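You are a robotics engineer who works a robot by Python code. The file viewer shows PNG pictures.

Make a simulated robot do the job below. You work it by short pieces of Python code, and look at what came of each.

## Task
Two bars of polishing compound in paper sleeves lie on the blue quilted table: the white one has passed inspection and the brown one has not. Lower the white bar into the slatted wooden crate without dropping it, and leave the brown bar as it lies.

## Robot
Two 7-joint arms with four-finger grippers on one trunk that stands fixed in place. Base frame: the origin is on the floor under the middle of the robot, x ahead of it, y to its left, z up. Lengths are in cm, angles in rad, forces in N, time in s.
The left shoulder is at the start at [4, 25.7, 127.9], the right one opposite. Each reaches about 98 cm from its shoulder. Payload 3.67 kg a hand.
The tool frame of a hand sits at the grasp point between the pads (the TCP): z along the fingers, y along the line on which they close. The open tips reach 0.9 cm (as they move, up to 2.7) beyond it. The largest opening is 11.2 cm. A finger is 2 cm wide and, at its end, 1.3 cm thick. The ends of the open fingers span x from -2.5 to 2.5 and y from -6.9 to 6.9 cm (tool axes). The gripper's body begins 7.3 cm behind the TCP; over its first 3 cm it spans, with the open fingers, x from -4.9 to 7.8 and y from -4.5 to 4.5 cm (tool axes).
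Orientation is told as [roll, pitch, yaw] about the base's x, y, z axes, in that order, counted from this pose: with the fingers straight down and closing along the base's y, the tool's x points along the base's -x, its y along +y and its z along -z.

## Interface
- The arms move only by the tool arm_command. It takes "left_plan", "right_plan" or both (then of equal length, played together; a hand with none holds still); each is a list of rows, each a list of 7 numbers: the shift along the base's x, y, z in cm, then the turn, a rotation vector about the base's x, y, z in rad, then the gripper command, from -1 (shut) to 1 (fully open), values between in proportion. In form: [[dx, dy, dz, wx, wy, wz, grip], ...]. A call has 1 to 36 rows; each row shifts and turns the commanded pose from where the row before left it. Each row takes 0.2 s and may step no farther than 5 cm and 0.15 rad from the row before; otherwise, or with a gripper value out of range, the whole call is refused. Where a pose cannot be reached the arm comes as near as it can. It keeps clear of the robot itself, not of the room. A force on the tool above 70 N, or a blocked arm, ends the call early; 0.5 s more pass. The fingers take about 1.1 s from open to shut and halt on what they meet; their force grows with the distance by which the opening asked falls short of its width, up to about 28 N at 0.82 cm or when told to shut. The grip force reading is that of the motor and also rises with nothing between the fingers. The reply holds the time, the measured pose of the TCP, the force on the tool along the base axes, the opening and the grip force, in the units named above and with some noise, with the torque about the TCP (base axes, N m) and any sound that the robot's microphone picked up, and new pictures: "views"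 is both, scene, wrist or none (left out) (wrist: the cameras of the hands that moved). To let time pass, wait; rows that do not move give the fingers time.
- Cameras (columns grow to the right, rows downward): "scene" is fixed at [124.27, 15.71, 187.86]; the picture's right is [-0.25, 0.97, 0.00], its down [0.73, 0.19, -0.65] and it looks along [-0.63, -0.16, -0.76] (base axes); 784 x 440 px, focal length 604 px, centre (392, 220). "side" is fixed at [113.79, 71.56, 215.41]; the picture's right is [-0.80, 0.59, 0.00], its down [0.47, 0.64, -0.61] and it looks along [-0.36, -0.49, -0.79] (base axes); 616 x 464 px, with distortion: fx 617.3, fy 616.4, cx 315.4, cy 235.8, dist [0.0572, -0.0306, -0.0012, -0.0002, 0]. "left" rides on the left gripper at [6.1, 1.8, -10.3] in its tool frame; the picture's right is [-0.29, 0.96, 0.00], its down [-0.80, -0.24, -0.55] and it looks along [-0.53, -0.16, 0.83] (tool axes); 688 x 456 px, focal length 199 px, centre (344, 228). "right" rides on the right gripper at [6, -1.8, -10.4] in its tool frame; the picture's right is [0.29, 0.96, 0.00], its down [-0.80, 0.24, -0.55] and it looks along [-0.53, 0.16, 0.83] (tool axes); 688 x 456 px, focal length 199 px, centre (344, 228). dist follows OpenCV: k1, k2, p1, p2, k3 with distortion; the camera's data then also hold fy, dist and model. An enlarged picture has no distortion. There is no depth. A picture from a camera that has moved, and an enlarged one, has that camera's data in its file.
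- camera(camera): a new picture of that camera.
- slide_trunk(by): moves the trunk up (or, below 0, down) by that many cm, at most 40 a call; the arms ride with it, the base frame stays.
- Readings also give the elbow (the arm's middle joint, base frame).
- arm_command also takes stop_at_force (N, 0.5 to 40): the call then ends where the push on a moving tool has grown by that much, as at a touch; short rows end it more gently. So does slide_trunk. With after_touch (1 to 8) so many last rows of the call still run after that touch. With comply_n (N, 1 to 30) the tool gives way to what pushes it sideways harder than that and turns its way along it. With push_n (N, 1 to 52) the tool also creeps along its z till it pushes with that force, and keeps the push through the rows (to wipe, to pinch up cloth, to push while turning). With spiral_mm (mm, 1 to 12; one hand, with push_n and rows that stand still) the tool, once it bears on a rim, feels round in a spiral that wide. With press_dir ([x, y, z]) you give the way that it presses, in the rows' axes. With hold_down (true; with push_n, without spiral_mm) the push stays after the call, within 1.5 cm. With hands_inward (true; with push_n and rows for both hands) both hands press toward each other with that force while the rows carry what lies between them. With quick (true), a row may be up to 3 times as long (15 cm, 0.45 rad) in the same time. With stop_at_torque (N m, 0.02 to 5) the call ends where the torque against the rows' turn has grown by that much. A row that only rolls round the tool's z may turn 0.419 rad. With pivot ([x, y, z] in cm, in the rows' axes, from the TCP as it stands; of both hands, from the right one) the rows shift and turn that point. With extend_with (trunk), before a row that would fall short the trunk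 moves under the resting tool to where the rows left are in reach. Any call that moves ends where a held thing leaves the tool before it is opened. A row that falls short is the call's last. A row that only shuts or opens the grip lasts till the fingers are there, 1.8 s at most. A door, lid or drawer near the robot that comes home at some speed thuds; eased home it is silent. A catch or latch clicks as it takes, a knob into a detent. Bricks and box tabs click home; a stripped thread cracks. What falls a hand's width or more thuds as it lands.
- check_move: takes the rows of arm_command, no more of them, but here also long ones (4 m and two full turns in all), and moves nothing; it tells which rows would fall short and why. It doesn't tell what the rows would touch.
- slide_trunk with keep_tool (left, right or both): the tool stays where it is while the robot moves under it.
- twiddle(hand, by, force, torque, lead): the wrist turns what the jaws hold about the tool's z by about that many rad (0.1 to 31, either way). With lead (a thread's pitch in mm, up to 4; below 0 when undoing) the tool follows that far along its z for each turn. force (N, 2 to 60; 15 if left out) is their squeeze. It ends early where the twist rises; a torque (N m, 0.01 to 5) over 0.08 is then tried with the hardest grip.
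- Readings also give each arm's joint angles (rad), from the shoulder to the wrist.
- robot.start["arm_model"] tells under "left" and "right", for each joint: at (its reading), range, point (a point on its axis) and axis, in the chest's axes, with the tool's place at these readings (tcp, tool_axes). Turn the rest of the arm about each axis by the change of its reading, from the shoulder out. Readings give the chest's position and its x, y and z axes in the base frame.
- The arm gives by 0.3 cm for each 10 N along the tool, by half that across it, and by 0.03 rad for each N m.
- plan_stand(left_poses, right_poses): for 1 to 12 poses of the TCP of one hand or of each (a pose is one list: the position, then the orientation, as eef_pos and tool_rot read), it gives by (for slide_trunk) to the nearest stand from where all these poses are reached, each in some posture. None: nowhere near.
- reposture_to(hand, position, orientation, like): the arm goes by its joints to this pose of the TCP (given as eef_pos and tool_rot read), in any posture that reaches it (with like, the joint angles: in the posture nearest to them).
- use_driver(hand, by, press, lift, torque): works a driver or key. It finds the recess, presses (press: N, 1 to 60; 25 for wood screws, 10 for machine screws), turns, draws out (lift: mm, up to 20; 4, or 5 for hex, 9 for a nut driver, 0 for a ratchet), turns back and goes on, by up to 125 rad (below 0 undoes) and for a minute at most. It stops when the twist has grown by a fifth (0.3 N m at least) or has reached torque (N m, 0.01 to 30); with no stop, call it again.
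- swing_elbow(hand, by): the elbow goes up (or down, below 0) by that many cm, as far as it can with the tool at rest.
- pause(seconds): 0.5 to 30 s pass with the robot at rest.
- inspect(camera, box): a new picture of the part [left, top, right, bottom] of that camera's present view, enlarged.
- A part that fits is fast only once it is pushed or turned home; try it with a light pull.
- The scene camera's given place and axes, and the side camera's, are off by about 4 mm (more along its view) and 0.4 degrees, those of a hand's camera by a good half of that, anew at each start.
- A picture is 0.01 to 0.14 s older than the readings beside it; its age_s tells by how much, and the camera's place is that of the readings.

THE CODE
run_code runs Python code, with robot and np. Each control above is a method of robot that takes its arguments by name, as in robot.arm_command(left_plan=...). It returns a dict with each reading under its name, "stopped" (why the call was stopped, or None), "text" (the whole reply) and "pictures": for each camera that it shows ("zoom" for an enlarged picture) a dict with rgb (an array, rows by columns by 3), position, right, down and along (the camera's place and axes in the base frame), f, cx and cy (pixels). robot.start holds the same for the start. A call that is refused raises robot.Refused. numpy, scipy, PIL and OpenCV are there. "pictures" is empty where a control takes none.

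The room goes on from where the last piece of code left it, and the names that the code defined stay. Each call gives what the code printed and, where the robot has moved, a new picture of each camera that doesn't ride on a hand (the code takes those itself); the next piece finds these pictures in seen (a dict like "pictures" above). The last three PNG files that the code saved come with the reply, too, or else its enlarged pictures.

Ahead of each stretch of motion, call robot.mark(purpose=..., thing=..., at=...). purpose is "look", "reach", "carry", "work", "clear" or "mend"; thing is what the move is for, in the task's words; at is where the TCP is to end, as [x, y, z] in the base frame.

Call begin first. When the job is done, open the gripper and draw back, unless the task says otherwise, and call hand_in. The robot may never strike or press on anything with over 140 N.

Request:
begin()

```text
The code runs in /workdir/runs/start0.
time_s: 0.0
left_eef_pos: [44.56, 24.28, 129.0]
left_tool_rot: [0.0, 0.003, -0.001]
left_contact_force: [0.4, -0.6, 0.1]
left_ft_torque: [0.01, 0.0, 0.01]
left_finger_gap: 11.19
left_finger_force: 0.1
left_joint angles: [-0.258, 2.332, 0.651, 1.991, -0.798, 1.497, -2.395]
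left_elbow: [13.0, 49.56, 152.13]
right_eef_pos: [53.34, -24.1, 131.6]
right_tool_rot: [-0.001, -0.001, 0.001]
right_contact_force: [-0.7, -0.5, 0.7]
right_ft_torque: [0.01, 0.01, 0.0]
right_finger_gap: 11.19
right_finger_force: 0.1
right_joint angles: [1.873, 0.857, -1.326, 1.669, -1.307, 2.011, -2.246]
right_elbow: [27.78, -49.94, 135.93]
trunk travel left (down, up): [-40.0, 11.4]
chest position: [0.51, -0.05, 127.82]
chest axes: [[1.0, 0.0, -0.0041], [0.0, 1.0, 0.0], [0.0041, 0.0, 1.0]]
at 0 s; pictures: scene, side
```

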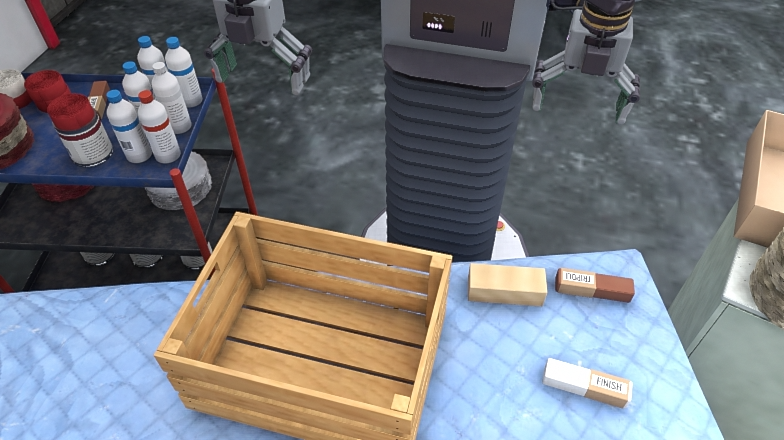

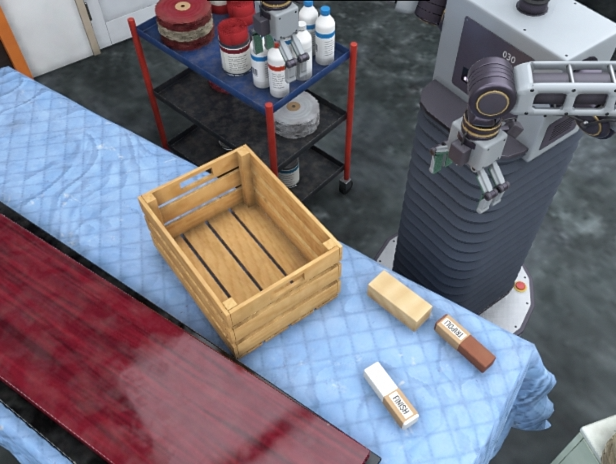

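```python
from PIL import Image
import cv2
S=robot.start
print(S.keys())
for k,v in S['pictures'].items():
    print(k,{a:b for a,b in v.items() if a!='rgb'})
z1=robot.inspect(camera='scene',box=[520,330,660,430])
z2=robot.inspect(camera='side',box=[335,345,455,445])
print(z1['text']); 
for z in (z1,z2):
    print({a:b for a,b in z['pictures']['zoom'].items() if a!='rgb'}, z['pictures']['zoom']['rgb'].shape)
```

```text
dict_keys(['stopped', 'text', 'time_s', 'left_eef_pos', 'left_tool_rot', 'left_contact_force', 'left_ft_torque', 'left_finger_gap', 'left_finger_force', 'left_joint angles', 'left_elbow', 'right_eef_pos', 'right_tool_rot', 'right_contact_force', 'right_ft_torque', 'right_finger_gap', 'right_finger_force', 'right_joint angles', 'right_elbow', 'trunk travel left (down, up)', 'chest position', 'chest axes', 'pictures', 'arm_model'])
scene {'position': array([124.27,  15.71, 187.86]), 'right': array([-0.2514,  0.9679,  0.    ]), 'down': array([ 0.7322,  0.1902, -0.654 ]), 'along': array([-0.633 , -0.1644, -0.7565]), 'f': 604.4, 'cx': 392.0, 'cy': 220.0, 'age_s': 0.035}
right {'position': array([ 47.27, -26.09, 142.02]), 'right': array([-0.2888,  0.9574,  0.    ]), 'down': array([0.7969, 0.2404, 0.5541]), 'along': array([ 0.5305,  0.1601, -0.8325]), 'f': 199.4, 'cx': 344.0, 'cy': 228.0, 'age_s': 0.05}
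left {'position': array([ 38.59,  26.11, 139.42]), 'right': array([2.886e-01, 9.574e-01, 2.000e-04]), 'down': array([ 0.7978, -0.2407,  0.5528]), 'along': array([ 0.5294, -0.1594, -0.8333]), 'f': 199.4, 'cx': 344.0, 'cy': 228.0, 'age_s': 0.021}
side {'position': array([113.79,  71.56, 215.41]), 'right': array([-0.8047,  0.5937,  0.    ]), 'down': array([ 0.4704,  0.6376, -0.6101]), 'along': array([-0.3622, -0.491 , -0.7923]), 'f': 617.3, 'cx': 315.4, 'cy': 235.8, 'fy': 616.4, 'dist': array([ 0.0572, -0.0306, -0.0012, -0.0002,  0.    ]), 'model': 'radial', 'age_s': 0.03}
4.40 times; it has an f, cx and cy of its own
{'position': array([124.27,  15.71, 187.86]), 'right': array([-0.2514,  0.9679,  0.    ]), 'down': array([ 0.7322,  0.1902, -0.654 ]), 'along': array([-0.633 , -0.1644, -0.7565]), 'f': 2659.6, 'cx': -479.2, 'cy': -484.0, 'age_s': 0.035} (440, 784, 3)
{'position': array([113.79,  71.56, 215.41]), 'right': array([-0.8047,  0.5937,  0.    ]), 'down': array([ 0.4704,  0.6376, -0.6101]), 'along': array([-0.3622, -0.491 , -0.7923]), 'f': 2867.1, 'cx': -60.3, 'cy': -506.2, 'age_s': 0.03} (462, 616, 3)
at 0 s; pictures: 002_zoom.png, 003_zoom.png
```

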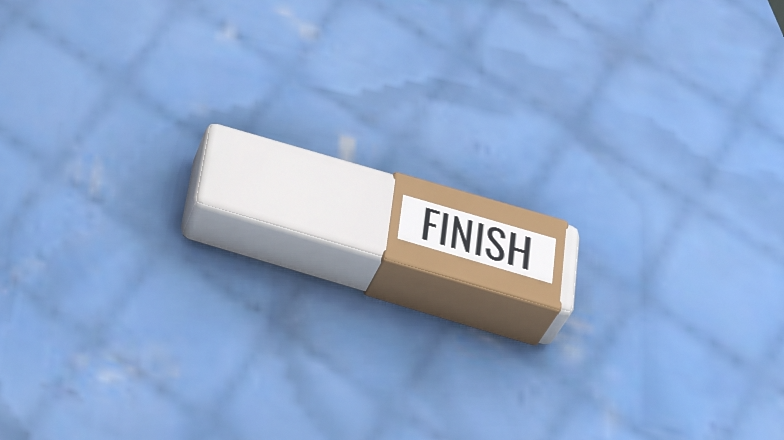

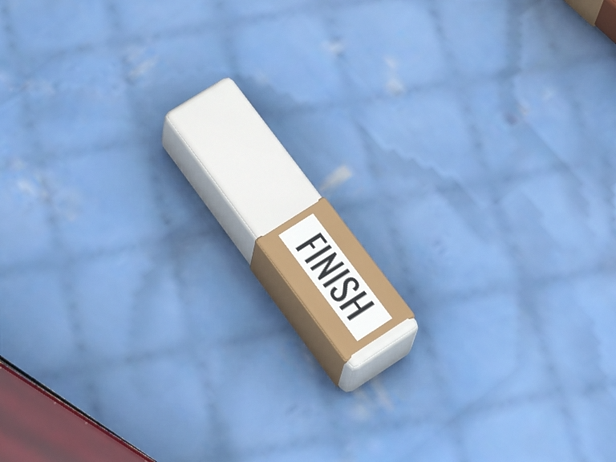

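```python
np.set_printoptions(precision=2,suppress=True)
def ray(c,p):
    u,v=p
    if 'dist' in c and c.get('dist') is not None:
        K=np.array([[c['f'],0,c['cx']],[0,c.get('fy',c['f']),c['cy']],[0,0,1]])
        x,y=cv2.undistortPoints(np.array([[[u,v]]],float),K,np.array(c['dist'],float))[0,0]
    else:
        x=(u-c['cx'])/c['f'];y=(v-c['cy'])/c['f']
    d=c['along']+x*c['right']+y*c['down']
    return np.array(c['position']),d/np.linalg.norm(d)
def tri(*obs):
    A=np.zeros((3,3));b=np.zeros(3);rs=[]
    for c,p in obs:
        o,d=ray(c,p);M=np.eye(3)-np.outer(d,d);A+=M;b+=M@o;rs.append((o,M))
    X=np.linalg.solve(A,b)
    return X,np.array([np.linalg.norm(M@(X-o)) for o,M in rs])
def onz(c,p,z):
    o,d=ray(c,p);return o+d*(z-o[2])/d[2]
def proj(c,X):
    r=np.array(X)-c['position'];z=r@c['along']
    return np.array([c['cx']+c['f']*(r@c['right'])/z,c['cy']+c['f']*(r@c['down'])/z])
A=z1['pictures']['zoom'];B=z2['pictures']['zoom']
for n,a,b in [('TL',(403,195),(313,213)),('TR',(556,238),(392,319)),('BR',(552,284),(358,341)),('BL',(398,238),(279,235)),
 ('end far top',(211,125),(229,78)),('end near top',(196,203),(165,115)),('end near bot',(185,236),(164,146)),('sleeve near top',(385,251),(256,238)),('sleeve near bot',(365,293),(251,264)),('sl far top',(396,173),(322,198)),('sleeve end bot',(539,344),(339,386)),('sleeve end top',(560,306),(346,361))]:
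    print(n,*tri((A,a),(B,b)))
z3=robot.inspect(camera='scene',box=[140,200,470,440])
z4=robot.inspect(camera='side',box=[120,135,360,370])
C=z3['pictures']['zoom'];D=z4['pictures']['zoom']
Image.fromarray(S['pictures']['left']['rgb']).save('l.png')
Image.fromarray(C['rgb']).save('c.png');Image.fromarray(D['rgb']).save('d.png')
```

```text
TL [67.26 37.67 88.8 ] [0.2 0.2]
TR [67.68 43.66 88.82] [0.16 0.16]
BR [69.64 43.52 88.77] [0.21 0.21]
BL [69.24 37.55 88.83] [0.19 0.19]
end far top [65.85 29.95 88.45] [0.2 0.2]
end near top [69.6  29.65 88.58] [0.19 0.19]
end near bot [69.51 29.81 85.39] [0.14 0.14]
sleeve near top [70.17 37.05 89.07] [0.09 0.09]
sleeve near bot [70.19 37.04 85.67] [0.26 0.26]
sl far top [66.41 37.35 88.85] [0.17 0.17]
sleeve end bot [70.68 43.91 85.64] [0.21 0.21]
sleeve end top [70.6  43.86 88.75] [0.11 0.11]
at 0 s; pictures: l.png, c.png, d.png
```

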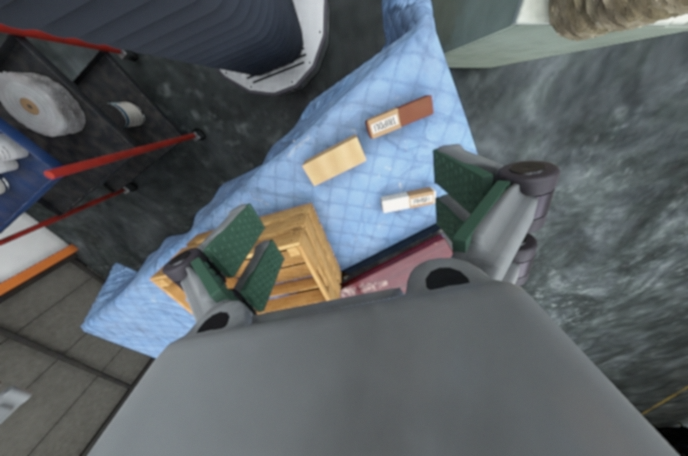

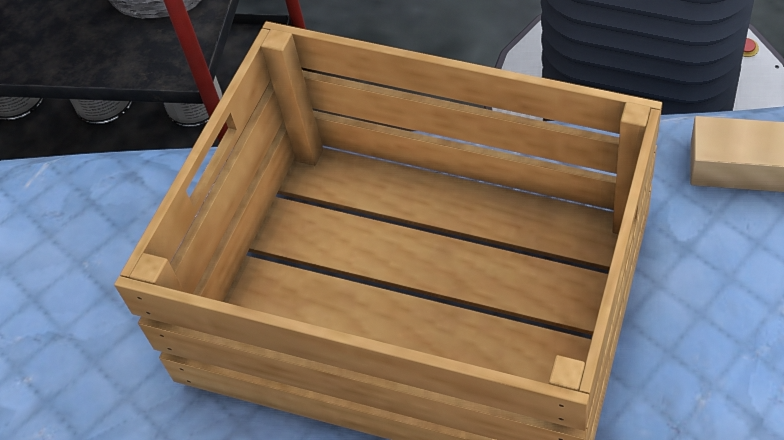

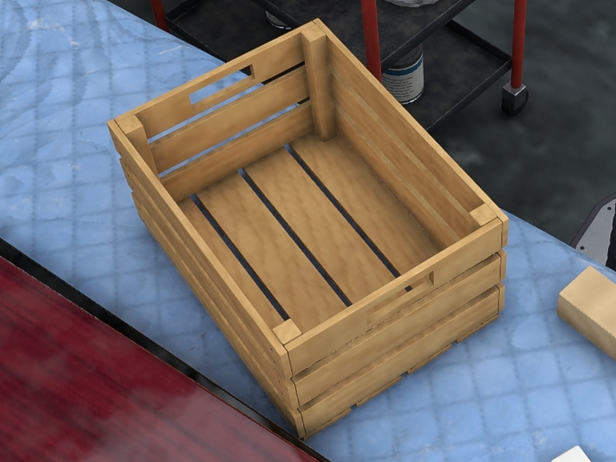

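```python
for n,a,b in [('rim near-robot right',(266,22),(317,18)),('rim near-robot left',(661,102),(508,217)),('rim far left',(588,398),(287,347)),('rim far right',(116,281),(108,123)),('post bottom',(316,164),(324,141)),('slot1',(279,193),(288,145)),('slot2',(247,253),(242,170))]:
    print(n,*tri((C,a),(D,b)))
for p in [(279,193),(607,270),(247,253),(591,333)]: print(onz(C,p,87))
for p in [(288,145),(400,276),(242,170),(350,305),(194,195),(288,319)]: print(onz(D,p,87))
for p in [(305,438),(499,317)]: print('bot',onz(D,p,85.3))
for p in [(469,264),(546,268),(546,290),(469,288)]: print('block',onz(S['pictures']['scene'],p,89.5))
for p in [(559,268),(634,278),(634,293),(559,283)]: print('brown',onz(S['pictures']['scene'],p,88.7))
print(S['arm_model']['left'])
```

```text
rim near-robot right [ 60.97 -29.89 106.19] [0.16 0.16]
rim near-robot left [ 60.9    9.71 106.19] [0.2 0.2]
rim far left [ 89.98   9.62 106.44] [0.48 0.48]
rim far right [ 90.39 -30.01 105.95] [0.02 0.02]
post bottom [ 63.96 -26.67  86.98] [0.2 0.2]
slot1 [ 68.28 -29.2   86.7 ] [0.22 0.22]
slot2 [ 75.39 -29.87  85.73] [0.25 0.25]
[ 68.67 -28.92  87.  ]
[68.84  7.15 87.  ]
[ 76.25 -29.15  87.  ]
[75.95  7.15 87.  ]
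[ 68.18 -29.16  87.  ]
[68.17 -2.11 87.  ]
[ 75.54 -29.08  87.  ]
[75.68 -2.24 87.  ]
[ 82.89 -29.16  87.  ]
[83.   -5.09 87.  ]
bot [89.6   9.07 85.3 ]
bot [61.09  9.39 85.3 ]
block [49.44 12.38 89.5 ]
block [46.54 27.55 89.5 ]
block [51.91 28.03 89.5 ]
block [55.23 13.38 89.5 ]
brown [45.24 30.2  88.7 ]
brown [43.98 44.93 88.7 ]
brown [47.69 44.92 88.7 ]
brown [48.98 30.48 88.7 ]
{'at': [-0.25848, 2.33124, 0.65136, 1.99142, -0.79692, 1.49837, -2.39512], 'range': [[-1.15192, 2.96706], [-0.40143, 2.56563], [-2.56563, 2.56563], [0.03491, 2.51327], [-2.86234, 2.86234], [-2.00713, 2.00713], [-3.00197, 3.00197]], 'point': [[3.48, 18.11, 0.11], [3.48, 25.65, 0.11], [5.31, 33.29, 7.14], [12.42, 49.77, 24.28], [23.47, 42.7, 25.69], [43.37, 24.3, 23.86], [43.41, 24.3, 18.37]], 'axis': [[0.0, -1.0, 0.0], [0.9678, 0.0, -0.2517], [-0.1735, -0.7245, -0.6671], [0.4417, 0.5482, -0.7103], [-0.7327, 0.6772, 0.0671], [0.679, 0.7341, 0.0049], [-0.0072, 0.0001, 1.0]], 'slides': [False, False, False, False, False, False, False], 'tcp': [43.53, 24.3, 1.72], 'tool_axes': [[-1.0, -0.0001, -0.0072], [-0.0001, 1.0, -0.0001], [0.0072, -0.0001, -1.0]]}
at 0 s; pictures: none, as the robot has not moved
```

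```python
p0=np.array(S['left_eef_pos'])
G=np.array([68.3,37.1,88.6])
for P in ([70.5,-2,90.2],[71.5,-3,90.2],[72,-5,90.2],[72,-8,90.2],[75,-10,90.2]):
    r=robot.plan_stand(left_poses=[list(G)+[0,0,1.5],[G[0],G[1],114,0,0,1.5],[P[0],P[1],114,0,0,1.57],P+[0,0,1.57]])
    print(P,r['text'])
P=np.array([71.5,-2.5,90.2])
rows=[list(G+[0,0,14]-p0)+[0,0,1.5,0.5],[0,0,-14,0,0,0,0.5],[0,0,25,0,0,0,-1],[P[0]-G[0],P[1]-G[1],0,0,0,0.07,-1],[0,0,P[2]-G[2]-25,0,0,0,-1]]
r=robot.check_move(left_plan=[[float(x) for x in q] for q in rows]);print(r)
```

```text
[70.5, -2, 90.2] by: None
[71.5, -3, 90.2] by: None
[72, -5, 90.2] by: None
[72, -8, 90.2] by: None
[75, -10, 90.2] by: None
{'stopped': None, 'text': 'left hand would fall short: row 2, 3, 4, 5 (row 2: joint 1, 2 at its end (1 is at the shoulder); short by 8.2 cm and 0.0 rad; another posture of the arm reaches the last pose; with extend_with the robot looks for a place from which the rows are in reach)', 'left hand would fall short': 'row 2, 3, 4, 5 (row 2: joint 1, 2 at its end (1 is at the shoulder); short by 8.2 cm and 0.0 rad; another posture of the arm reaches the last pose; with extend_with the robot looks for a place from which the rows are in reach)', 'pictures': {}}
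at 0 s; pictures: scene, side
```

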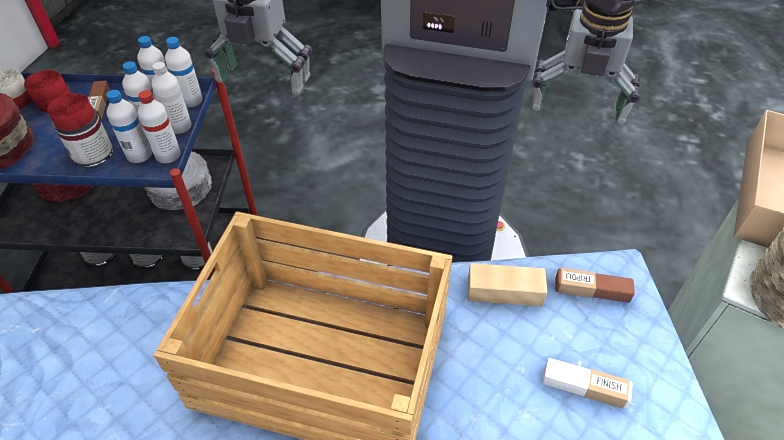

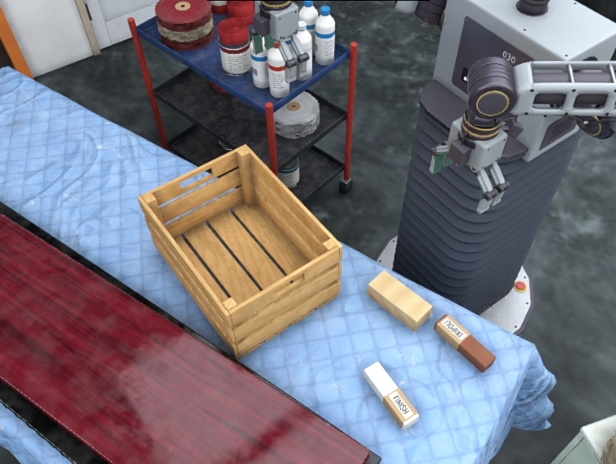

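```python
from scipy.spatial.transform import Rotation as Rot
from scipy.optimize import least_squares
M=S['arm_model']['left']
at=np.array(M['at']);rng=np.array(M['range']);pts=np.array(M['point']);axs=np.array(M['axis']);axs/=np.linalg.norm(axs,axis=1)[:,None]
tcp0=np.array(M['tcp']);TA=np.array(M['tool_axes']).T
R0=np.diag([-1.,1,-1])
def fk(q,ch=127.82):
    R=np.eye(3);t=np.zeros(3);J=[]
    for i in range(7):
        J.append(R@pts[i]+t)
        Ri=Rot.from_rotvec(axs[i]*(q[i]-at[i])).as_matrix()
        t=R@(pts[i]-Ri@pts[i])+t;R=R@Ri
    o=np.array([0.6,0,ch])
    return R@tcp0+t+o,R@TA,np.array(J)+o
def Rt(rpy): return Rot.from_euler('xyz',rpy).as_matrix()@R0
def ik(p,rpy,q0,ch=127.82,w=0.02):
    Rd=Rt(rpy)
    def f(q):
        a,R,_=fk(q,ch)
        return np.r_[a-p,30*Rot.from_matrix(R@Rd.T).as_rotvec(),w*(q-q0)]
    s=least_squares(f,np.clip(q0,rng[:,0]+.04,rng[:,1]-.04),bounds=(rng[:,0]+.03,rng[:,1]-.03))
    return s.x,np.linalg.norm(s.fun[:6])
print(fk(at))
rs=np.random.RandomState(0)
for ch in (127.8,118,110):
  for nm,p,rpy in (('G',G,[0,0,1.5]),('P',np.array([70.5,-1.5,90.2]),[0,0,1.57])):
    print(ch,nm)
    q,e=ik(p,rpy,at,ch);print('  cur',q,round(e,2),fk(q,ch)[2][3])
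    for k in range(5):
        q,e=ik(p,rpy,rs.uniform(rng[:,0],rng[:,1]),ch)
        if e<0.5: print('     ',q,round(e,2),fk(q,ch)[2][3])
for ps in ([list(G)+[0,0,1.5]],[[70.5,-1.5,90.2,0,0,1.57]],[[70.5,-1.5,114,0,0,1.57]],[[69,0,90.2,0,0,1.57]]):
    print(ps,robot.plan_stand(left_poses=ps)['text'])
```

```text
(array([ 44.13,  24.3 , 129.54]), array([[-1.  , -0.  ,  0.01],
       [-0.  ,  1.  , -0.  ],
       [-0.01, -0.  , -1.  ]]), array([[  4.08,  18.11, 127.93],
       [  4.08,  25.65, 127.93],
       [  5.91,  33.29, 134.96],
       [ 13.02,  49.77, 152.1 ],
       [ 24.07,  42.7 , 153.51],
       [ 43.97,  24.3 , 151.68],
       [ 44.01,  24.3 , 146.19]]))
127.8 G
  cur [-1.12  2.54  0.4   1.39 -0.88  0.77 -1.35] 5.26 [ 32.    44.65 138.19]
      [ 1.07  0.72 -1.14  1.1  -1.94  1.48 -1.32] 0.0 [ 29.65  46.59 115.53]
      [ 1.53  0.72 -1.98  1.1  -1.39  1.18 -1.3 ] 0.0 [ 32.33  46.69 125.61]
      [ 0.73  0.36 -0.23  1.1   0.43 -1.78  1.54] 0.0 [ 28.59  37.17 105.28]
      [ 1.64  0.67 -2.2   1.1  -1.22  1.09 -1.32] 0.0 [ 33.25  45.53 128.26]
127.8 P
  cur [-1.12  2.54  0.82  1.78 -1.31  0.73 -0.59] 21.46 [ 32.23  43.73 139.17]
      [ 0.98 -0.37 -0.09  0.63 -0.13 -1.65  1.92] 0.0 [ 32.99  12.63 112.4 ]
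      [ 0.98 -0.37 -0.09  0.63 -0.13 -1.65  1.92] 0.0 [ 32.99  12.63 112.4 ]
      [ 1.03 -0.21 -0.57  0.63 -2.75  1.63 -1.07] 0.0 [ 34.78  16.68 112.98]
118 G
  cur [-1.12  2.54  0.55  1.25 -0.9   1.05 -1.37] 0.78 [ 32.13  44.27 128.71]
      [ 0.83  0.42 -0.29  1.2   0.54 -1.95  1.6 ] 0.0 [30.16 39.25 98.6 ]
      [ 1.8  -0.37  2.16  1.2   1.17  1.2  -2.33] 0.0 [ 37.33  15.4  124.03]
      [ 0.81  0.36 -0.19  1.2  -2.73  1.98 -1.6 ] 0.0 [30.4  37.31 97.69]
      [ 1.11 -0.37  0.98  1.2   2.12  1.76 -2.29] 0.0 [ 35.13  15.4  104.81]
118 P
  cur [-1.12  2.54  0.97  1.73 -1.27  0.9  -0.61] 17.99 [ 32.22  43.49 129.77]
      [ 1.68 -0.02 -2.05  0.78 -1.13  1.33 -0.86] 0.0 [ 39.09  21.96 120.69]
      [ 1.04 -0.37 -0.12  0.78 -0.08 -1.85  1.93] 0.0 [ 33.81  12.53 104.34]
110 G
  cur [-1.02  2.54  0.59  1.22 -0.88  1.2  -1.39] 0.0 [ 30.97  44.21 123.48]
      [ 2.11  0.62 -2.54  1.22 -0.9   1.2  -1.38] 0.0 [ 30.92  44.46 123.21]
      [-1.12  2.44  0.8   1.22  2.07 -1.28  1.82] 0.0 [ 30.58  46.51 120.52]
110 P
  cur [-1.12  2.54  1.09  1.68 -1.24  1.05 -0.62] 16.17 [ 32.17  43.31 122.13]
      [ 1.15 -0.37 -0.12  0.79 -0.04 -1.97  1.94] 0.0 [35.14 12.52 99.69]
      [ 1.72  0.02 -1.85  0.79 -1.27  1.49 -0.83] 0.0 [ 39.    23.18 114.65]
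      [ 1.32 -0.06 -0.9   0.79  0.89 -1.84  2.24] 0.0 [ 38.43  20.88 103.54]
[[np.float64(68.3), np.float64(37.1), np.float64(88.6), 0, 0, 1.5]] by: -10.0
[[70.5, -1.5, 90.2, 0, 0, 1.57]] by: None
[[70.5, -1.5, 114, 0, 0, 1.57]] by: None
[[69, 0, 90.2, 0, 0, 1.57]] by: -10.0
at 0 s; pictures: scene, side
```

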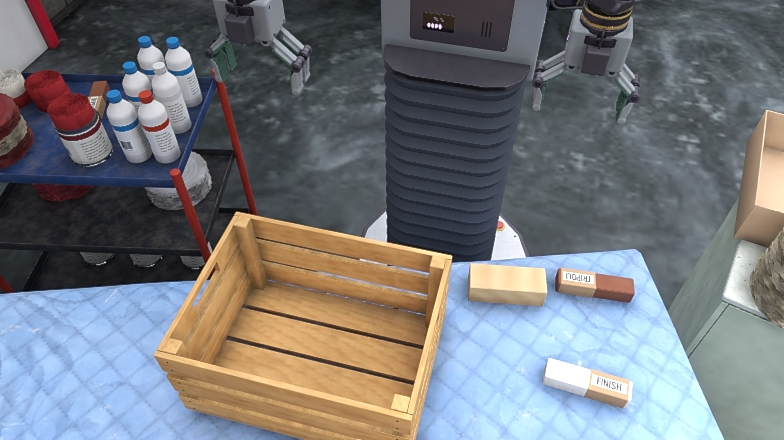

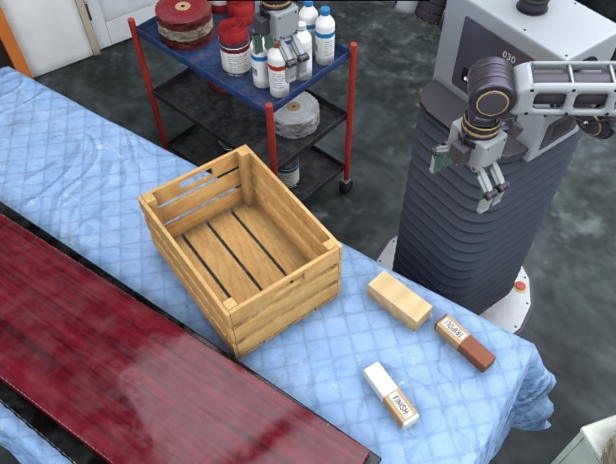

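```python
for z in (90.2,113):
  for x in (68,69,70,71,72):
    print(z,x,[robot.plan_stand(left_poses=[[x,y,z,0,0,1.57]])['text'][4:] for y in (2,1,0,-1,-2,-4)])
for z in (88.6,95,102,113): print(z,robot.plan_stand(left_poses=[[68.3,37.1,z,0,0,1.5]])['text'])
for q4 in (0.04,0.2,0.4,0.6,0.8,1.0):
    q=at.copy();q[3]=q4;J=fk(q)[2];print(q4,np.linalg.norm(J[5]-J[1]))
zz=robot.inspect(camera='scene',box=[510,0,670,130]);zz=robot.inspect(camera='side',box=[410,30,616,230])
```

```text
90.2 68 ['-10.0', '-10.0', '-10.0', '-10.0', '-10.0', '-10.0']
90.2 69 ['-10.0', '-10.0', '-10.0', '-10.0', '-10.0', '-20.0']
90.2 70 ['-10.0', '-10.0', '-10.0', '-10.0', 'None', 'None']
90.2 71 ['-10.0', '-10.0', 'None', 'None', 'None', 'None']
90.2 72 ['None', 'None', 'None', 'None', 'None', 'None']
113 68 ['0.0', '0.0', '0.0', '0.0', '0.0', '0.0']
113 69 ['0.0', '0.0', '0.0', '0.0', '0.0', '10.0']
113 70 ['0.0', '0.0', '0.0', '0.0', 'None', 'None']
113 71 ['0.0', '10.0', 'None', 'None', 'None', 'None']
113 72 ['None', 'None', 'None', 'None', 'None', 'None']
88.6 by: -10.0
95 by: -10.0
102 by: 0.0
113 by: 0.0
0.04 75.21791043048908
0.2 75.37481231138538
0.4 74.89584568176205
0.6 73.6716505984722
0.8 71.71461735028369
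1.0 69.04457664404558
at 0 s; pictures: scene, side, 082_zoom.png, 083_zoom.png
```

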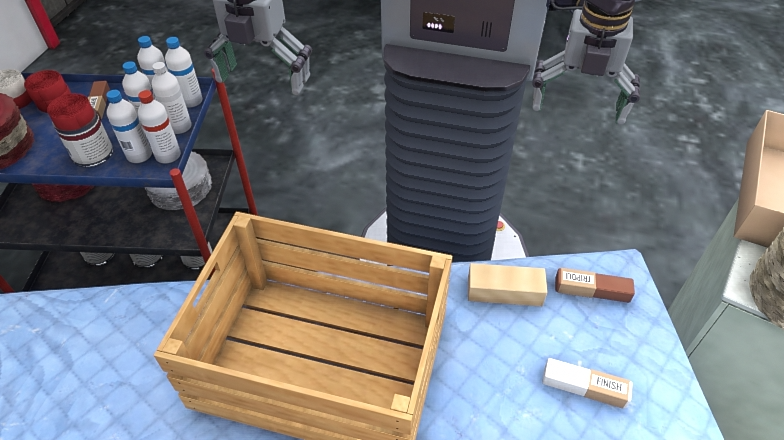

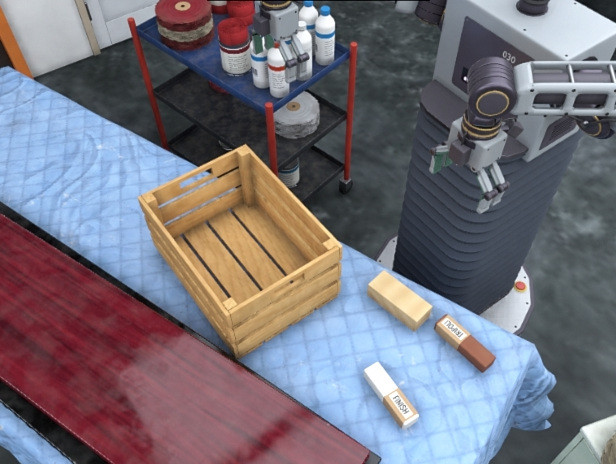

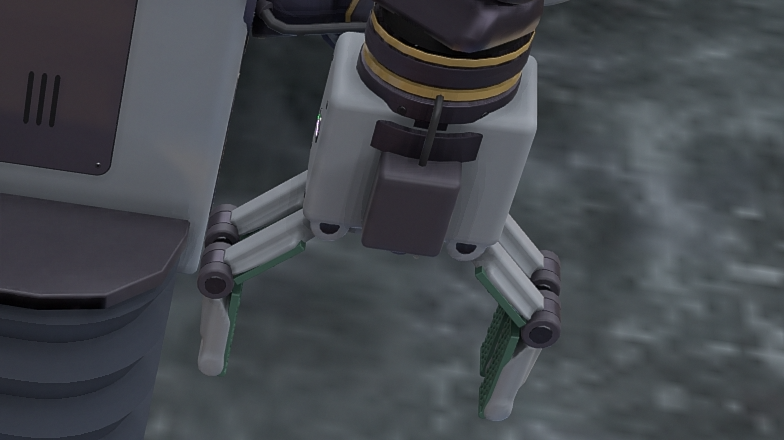

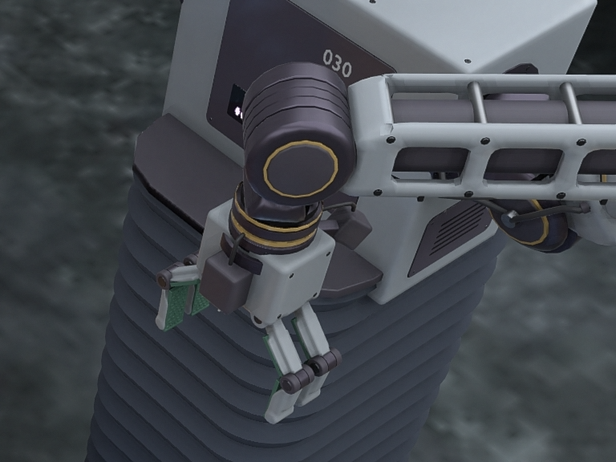

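```python
H=np.array([68.3,37.1,110.])
for seed in ([1.9,0.6,-2.0,1.2,-1.2,1.5,-1.3],[2.2,0.6,-2.3,1.2,-1.0,1.5,-1.3],[1.7,0.6,-1.7,1.2,-1.4,1.6,-1.3]):
    qh,e=ik(H,[0,0,1.5],np.array(seed));print('qh',qh,e,fk(qh)[2][3])
    for s in np.linspace(0,1,9):
        p,R,J=fk(at+(qh-at)*s);print('   ',p,R[:,2],'elbow',J[3],'wrist',J[5])
sc=S['pictures']['scene'];lc=S['pictures']['left']
for z in (85,95,105,115): print(z,onz(sc,(767,112),z),onz(sc,(735,237),z),onz(sc,(724,300),z))
print(tri((sc,(724,300)),(lc,(520,23))))
```

```text
qh [ 1.92  0.78 -2.05  1.22 -1.26  1.45 -1.28] 4.5018953120153e-06 [ 29.99  48.27 135.87]
    [ 44.13  24.3  129.54] [ 0.01 -0.   -1.  ] elbow [ 13.02  49.77 152.1 ] wrist [ 43.97  24.3  151.68]
    [ 46.41  37.13 131.53] [ 0.12 -0.14 -0.98] elbow [  6.8   54.78 147.68] wrist [ 43.72  40.2  153.29]
    [ 46.86  47.01 128.74] [ 0.2  -0.29 -0.94] elbow [  3.54  58.42 141.03] wrist [ 42.39  53.32 149.48]
    [ 48.23  51.61 122.31] [ 0.23 -0.42 -0.88] elbow [  3.92  60.45 133.85] wrist [ 43.22  61.   141.73]
    [ 51.52  50.52 115.04] [ 0.19 -0.53 -0.83] elbow [  7.7   60.76 127.98] wrist [ 47.4   62.23 133.37]
    [ 55.89  45.45 109.32] [ 0.1  -0.56 -0.82] elbow [ 13.81  59.44 124.9 ] wrist [ 53.79  57.94 127.48]
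    [ 60.18  39.51 106.18] [-0.   -0.49 -0.87] elbow [ 20.64  56.71 125.35] wrist [ 60.24  50.47 125.42]
    [ 64.16  36.04 106.  ] [-0.05 -0.3  -0.95] elbow [ 26.5   52.88 129.28] wrist [ 65.22  42.73 127.07]
    [ 68.3  37.1 110. ] [ 0. -0. -1.] elbow [ 29.99  48.27 135.87] wrist [ 68.3   37.1  132.14]
qh [ 2.08  0.69 -2.35  1.22 -1.04  1.33 -1.33] 3.5709373509731436e-06 [ 30.07  46.28 139.96]
    [ 44.13  24.3  129.54] [ 0.01 -0.   -1.  ] elbow [ 13.02  49.77 152.1 ] wrist [ 43.97  24.3  151.68]
    [ 46.27  37.33 131.  ] [ 0.12 -0.18 -0.98] elbow [  6.46  55.05 147.31] wrist [ 43.72  41.27 152.64]
    [ 46.82  46.61 127.32] [ 0.2  -0.36 -0.91] elbow [  3.31  58.77 140.1 ] wrist [ 42.49  54.63 147.5 ]
    [ 48.69  49.65 120.16] [ 0.21 -0.53 -0.82] elbow [  4.3   60.64 132.55] wrist [ 43.95  61.33 138.37]
    [ 52.41  46.53 112.75] [ 0.16 -0.64 -0.75] elbow [  8.96  60.59 126.86] wrist [ 48.96  60.69 129.42]
    [ 56.63  39.88 107.31] [ 0.04 -0.66 -0.75] elbow [ 15.81  58.78 124.63] wrist [ 55.66  54.57 123.84]
    [ 60.31  33.86 104.38] [-0.06 -0.57 -0.82] elbow [ 22.82  55.53 126.49] wrist [ 61.66  46.44 122.55]
    [ 63.97  32.36 104.49] [-0.09 -0.34 -0.94] elbow [ 28.05  51.24 132.  ] wrist [ 65.89  39.88 125.23]
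    [ 68.3  37.1 110. ] [ 0. -0. -1.] elbow [ 30.07  46.28 139.96] wrist [ 68.3   37.1  132.14]
qh [ 1.73  0.82 -1.72  1.22 -1.46  1.57 -1.25] 4.9579636955540535e-06 [ 30.1   49.22 131.62]
    [ 44.13  24.3  129.54] [ 0.01 -0.   -1.  ] elbow [ 13.02  49.77 152.1 ] wrist [ 43.97  24.3  151.68]
    [ 46.57  36.82 131.93] [ 0.13 -0.11 -0.99] elbow [  7.23  54.6  147.87] wrist [ 43.76  39.19 153.76]
    [ 47.02  47.04 129.91] [ 0.2  -0.22 -0.95] elbow [  4.02  58.18 141.62] wrist [ 42.48  51.91 151.02]
    [ 48.01  52.8  124.22] [ 0.23 -0.33 -0.91] elbow [  4.01  60.29 134.73] wrist [ 42.89  60.17 144.47]
    [ 50.8   53.39 117.21] [ 0.2  -0.43 -0.88] elbow [  7.11  60.81 128.72] wrist [ 46.33  62.82 136.74]
    [ 55.04  49.77 111.25] [ 0.13 -0.47 -0.88] elbow [ 12.57  59.78 124.91] wrist [ 52.25  60.09 130.64]
    [ 59.68  44.17 107.71] [ 0.04 -0.42 -0.91] elbow [ 19.15  57.34 124.12] wrist [ 58.88  53.45 127.8 ]
    [ 64.07  39.26 107.1 ] [-0.02 -0.26 -0.96] elbow [ 25.43  53.73 126.5 ] wrist [ 64.52  45.07 128.46]
    [ 68.3  37.1 110. ] [ 0. -0. -1.] elbow [ 30.1   49.22 131.62] wrist [ 68.3   37.1  132.14]
85 [-23.65  80.38  85.  ] [24.04 67.51 85.  ] [42.02 63.59 85.  ]
95 [-9.27 74.09 95.  ] [33.79 62.47 95.  ] [50.01 58.94 95.  ]
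105 [  5.11  67.8  105.  ] [ 43.53  57.44 105.  ] [ 58.01  54.28 105.  ]
115 [ 19.5   61.52 115.  ] [ 53.27  52.4  115.  ] [ 66.01  49.63 115.  ]
(array([37.03, 66.49, 78.76]), array([0., 0.]))
at 0 s; pictures: none, as the robot has not moved
```

```python
robot.mark(purpose='reach',thing='white bar',at=[68.3,37.1,88.6])
r=robot.reposture_to(hand='left',position=[68.3,37.1,110.0],orientation=[0,0,1.5],like=[1.92,0.78,-2.05,1.22,-1.26,1.45,-1.28])
print(r['text'])
h=robot.camera(camera='left')['pictures']['left'];Image.fromarray(h['rgb']).resize((1376,912),Image.LANCZOS).save('h.png')
p=np.array(r['left_eef_pos'])
P=np.array([70.2,-1.5,90.2])
rows=[list(G-p)+[0,0,0,0.4],[0,0,24,0,0,0,-1],[P[0]-G[0],P[1]-G[1],0,0,0,0.07,-1],[0,0,P[2]-G[2]-24-1,0,0,0,-1]]
print(robot.check_move(left_plan=[[float(x) for x in q] for q in rows])['text'])
```

```text
time_s: 8.9
left_eef_pos: [68.34, 37.11, 110.06]
left_tool_rot: [0.002, 0.001, 1.498]
left_contact_force: [0.2, -0.7, -0.6]
left_ft_torque: [-0.02, 0.0, -0.01]
left_finger_gap: 11.19
left_finger_force: 0.1
left_joint angles: [1.885, 0.81, -1.963, 1.246, -1.318, 1.485, -1.264]
left_elbow: [29.52, 49.3, 135.36]
right_eef_pos: [53.34, -24.05, 131.62]
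right_tool_rot: [-0.001, 0.001, 0.001]
right_contact_force: [0.2, 0.1, 0.9]
right_ft_torque: [-0.01, 0.0, 0.05]
right_finger_gap: 11.19
right_finger_force: 0.0
right_joint angles: [1.873, 0.86, -1.326, 1.676, -1.306, 2.009, -2.243]
right_elbow: [28.04, -50.32, 136.34]
trunk travel left (down, up): [-40.0, 11.4]
chest position: [0.73, 0.06, 128.07]
chest axes: [[1.0, 0.0, -0.0051], [0.0, 1.0, -0.0003], [0.0051, 0.0003, 1.0]]
every row is in reach
at 9 s; pictures: scene, side, h.png
```

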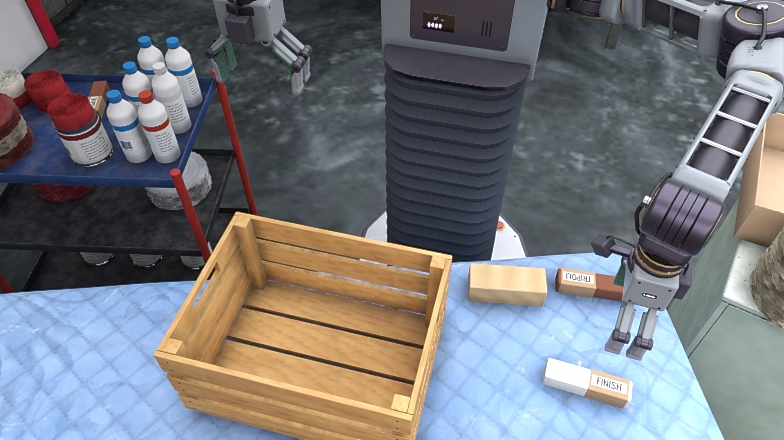

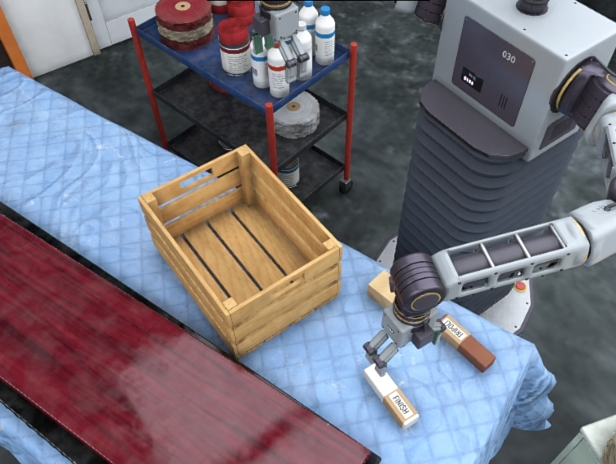

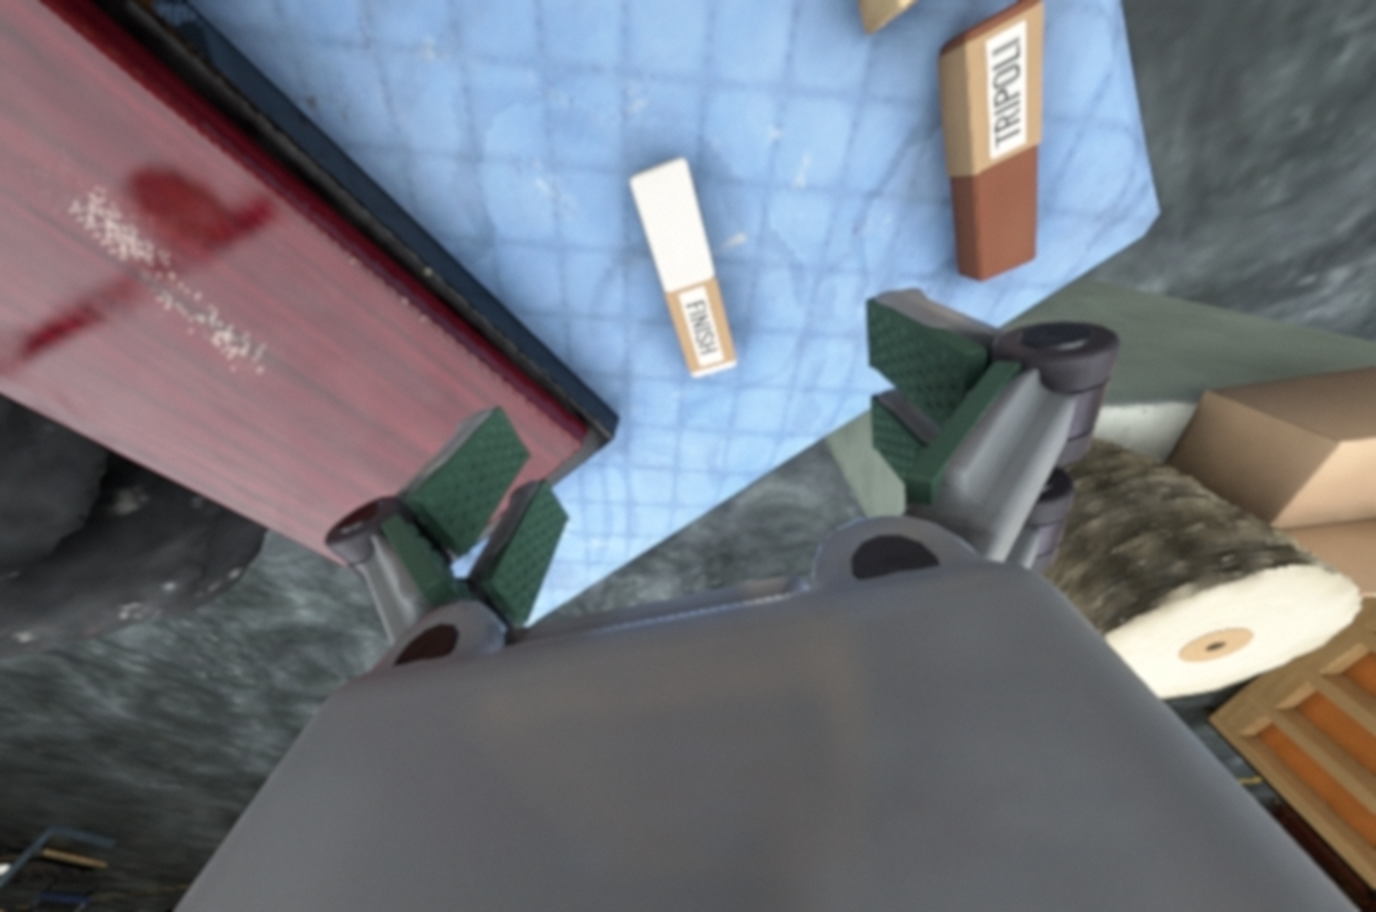

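```python
E=robot.inspect(camera='left',box=[280,65,410,200])['pictures']['zoom']
im=E['rgb'].copy()
for X in ([67.26,37.67,88.8],[67.68,43.66,88.82],[69.64,43.52,88.77],[69.24,37.55,88.83],[65.85,29.95,88.6],[69.6,29.65,88.6]):
    u=proj(E,X);print(u);cv2.circle(im,tuple(int(round(a)) for a in u),2,(255,0,0),-1)
Image.fromarray(im).resize((im.shape[1]*2,im.shape[0]*2),Image.LANCZOS).save('e.png')
for P in ([70.2,-1.5,89.2],[71,-2.5,89.2],[72,-3,89.2],[73,-5,89.2]):
    rows=[list(G-p)+[0,0,0,0.4],[0,0,24,0,0,0,-1],[P[0]-G[0],P[1]-G[1],0,0,0,0.07,-1],[0,0,P[2]-G[2]-24,0,0,0,-1]]
    print(P,robot.check_move(left_plan=[[float(x) for x in q] for q in rows])['text'])
```

```text
[369.56 279.74]
[402.67 403.38]
[364.09 414.07]
[327.04 294.03]
[336.05  65.73]
[243.89  99.33]
[70.2, -1.5, 89.2] every row is in reach
[71, -2.5, 89.2] every row is in reach
[72, -3, 89.2] every row is in reach
[73, -5, 89.2] left hand would fall short: row 4 (row 4: the arm is stretched; short by 12.9 cm and 0.0 rad; the last pose is in reach with the trunk moved by -15.0 cm; with extend_with the robot looks for a place from which the rows are in reach)
at 9 s; pictures: scene, side, e.png
```

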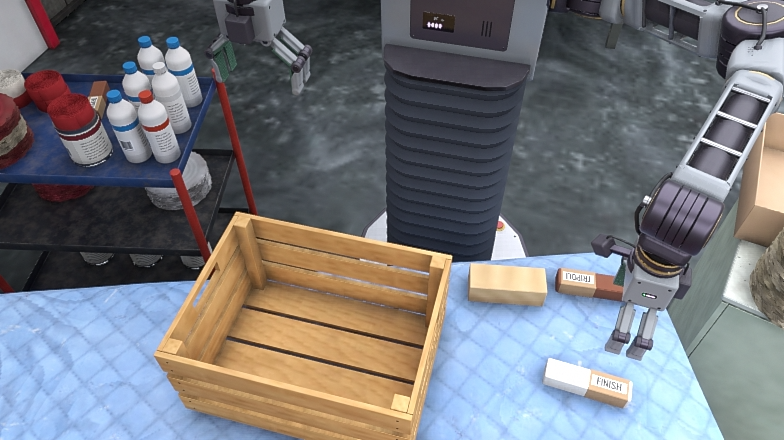

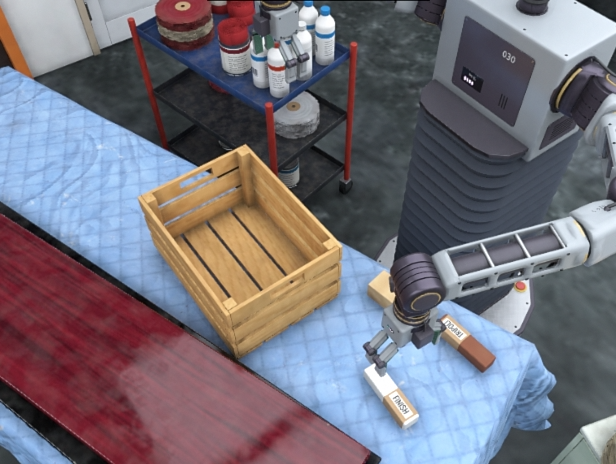

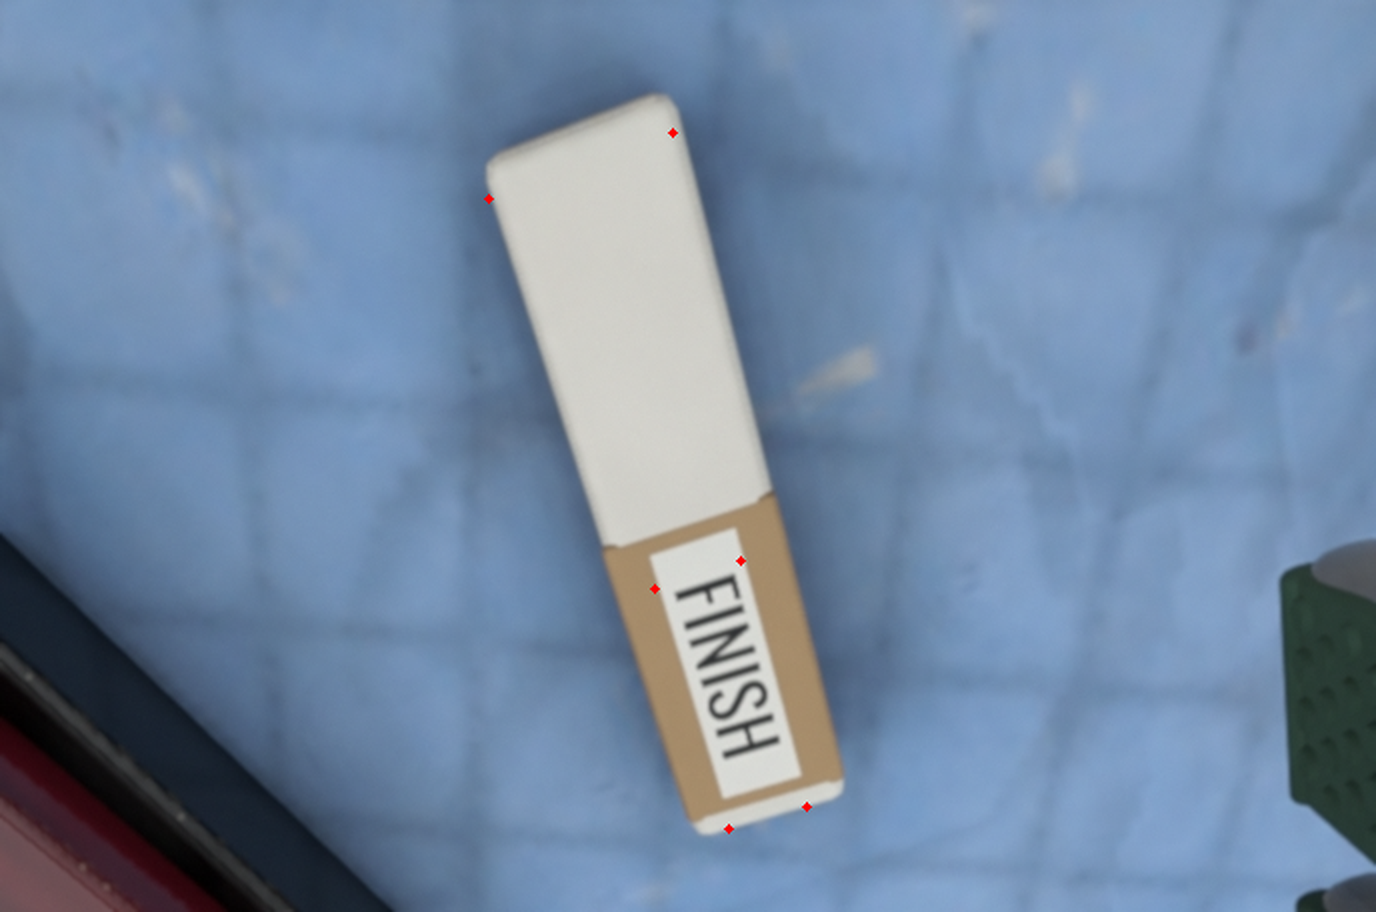

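```python
for n,a,b,e in [('TL',(403,195),(313,213),(736,528)),('TR',(556,238),(392,319),(801,775)),('BR',(552,284),(358,341),(723,798)),('BL',(398,238),(279,235),(650,556))]:
    e=np.array(e)/2
    print(n,*tri((A,a),(B,b),(E,e)),'| A+E',*tri((A,a),(E,e)),'| B+E',*tri((B,b),(E,e)))
for e in [(487,165),(672,92),(846,797),(700,838),(603,547),(774,492)]:
    print(onz(E,np.array(e)/2,88.7))
F=robot.inspect(camera='scene',box=[580,280,680,380])['pictures']['zoom']
```

```text
TL [67.08 37.47 88.35] [0.37 0.18 0.35] | A+E [67.14 37.5  88.19] [0.35 0.35] | B+E [66.98 37.28 88.18] [0.2 0.2]
TR [67.47 43.49 88.2 ] [0.38 0.17 0.38] | A+E [67.52 43.55 88.02] [0.37 0.37] | B+E [67.4  43.3  87.98] [0.21 0.21]
BR [69.47 43.35 88.2 ] [0.39 0.22 0.38] | A+E [69.54 43.42 87.98] [0.36 0.36] | B+E [69.39 43.15 88.07] [0.23 0.23]
BL [69.08 37.35 88.39] [0.37 0.18 0.37] | A+E [69.15 37.36 88.28] [0.36 0.36] | B+E [68.98 37.15 88.21] [0.21 0.21]
[69.37 29.16 88.7 ]
[65.64 29.39 88.7 ]
[66.68 43.83 88.7 ]
[70.39 43.54 88.7 ]
[69.99 36.36 88.7 ]
[66.09 36.66 88.7 ]
at 9 s; pictures: 095_zoom.png
```

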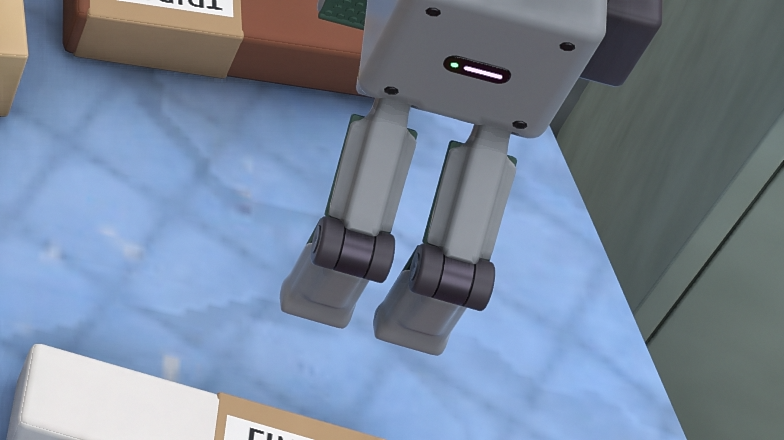

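```python
def ease(n):
    t=np.linspace(0,1,n+1);s=(1-np.cos(np.pi*t))/2;return np.diff(s)
def short(r): 
    print(r['stopped'],{k:r[k] for k in r if k.startswith('left_') or k in('time_s','chest position') or 'sound' in k})
G=np.array([68.1,36.7,88.3])
d=G-np.array([68.3,37.1,110.0])
robot.mark(purpose='reach',thing='white bar',at=G.tolist())
rows=[(d*w).tolist()+[0,0,0,0.3] for w in ease(10)]
r=robot.arm_command(left_plan=rows,views='wrist');short(r)
Image.fromarray(r['pictures']['left']['rgb']).save('h0.png')
if r['stopped'] is None and abs(r['left_contact_force'][2])<4:
    r=robot.arm_command(left_plan=[[0,0,0,0,0,0,-1]],views='wrist');short(r)
    Image.fromarray(r['pictures']['left']['rgb']).save('h1.png')
    Image.fromarray(robot.inspect(camera='side',box=[335,325,455,445])['pictures']['zoom']['rgb']).save('z.png')
```

```text
None {'time_s': 11.4, 'left_eef_pos': [68.07, 36.7, 88.25], 'left_tool_rot': [0.002, 0.001, 1.504], 'left_contact_force': [-0.1, 0.4, 0.1], 'left_ft_torque': [0.02, 0.0, -0.02], 'left_finger_gap': 7.29, 'left_finger_force': 0.0, 'left_joint angles': [1.599, 0.726, -2.072, 1.147, -1.34, 1.141, -1.271], 'left_elbow': [32.35, 46.8, 126.4], 'chest position': [0.74, 0.11, 127.3]}
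None {'time_s': 12.4, 'left_eef_pos': [68.17, 36.64, 88.51], 'left_tool_rot': [0.0, 0.003, 1.505], 'left_contact_force': [1.4, 0.1, 2.2], 'left_mean force': [1.72, 0.23, 1.57], 'left_ft_torque': [-0.06, 0.0, 0.12], 'left_finger_gap': 4.19, 'left_finger_force': 28.3, 'left_joint angles': [1.6, 0.728, -2.068, 1.148, -1.339, 1.141, -1.272], 'left_elbow': [32.35, 46.8, 126.4], 'chest position': [0.73, 0.1, 127.3]}
at 12 s; pictures: scene, side, h0.png, h1.png, z.png
```

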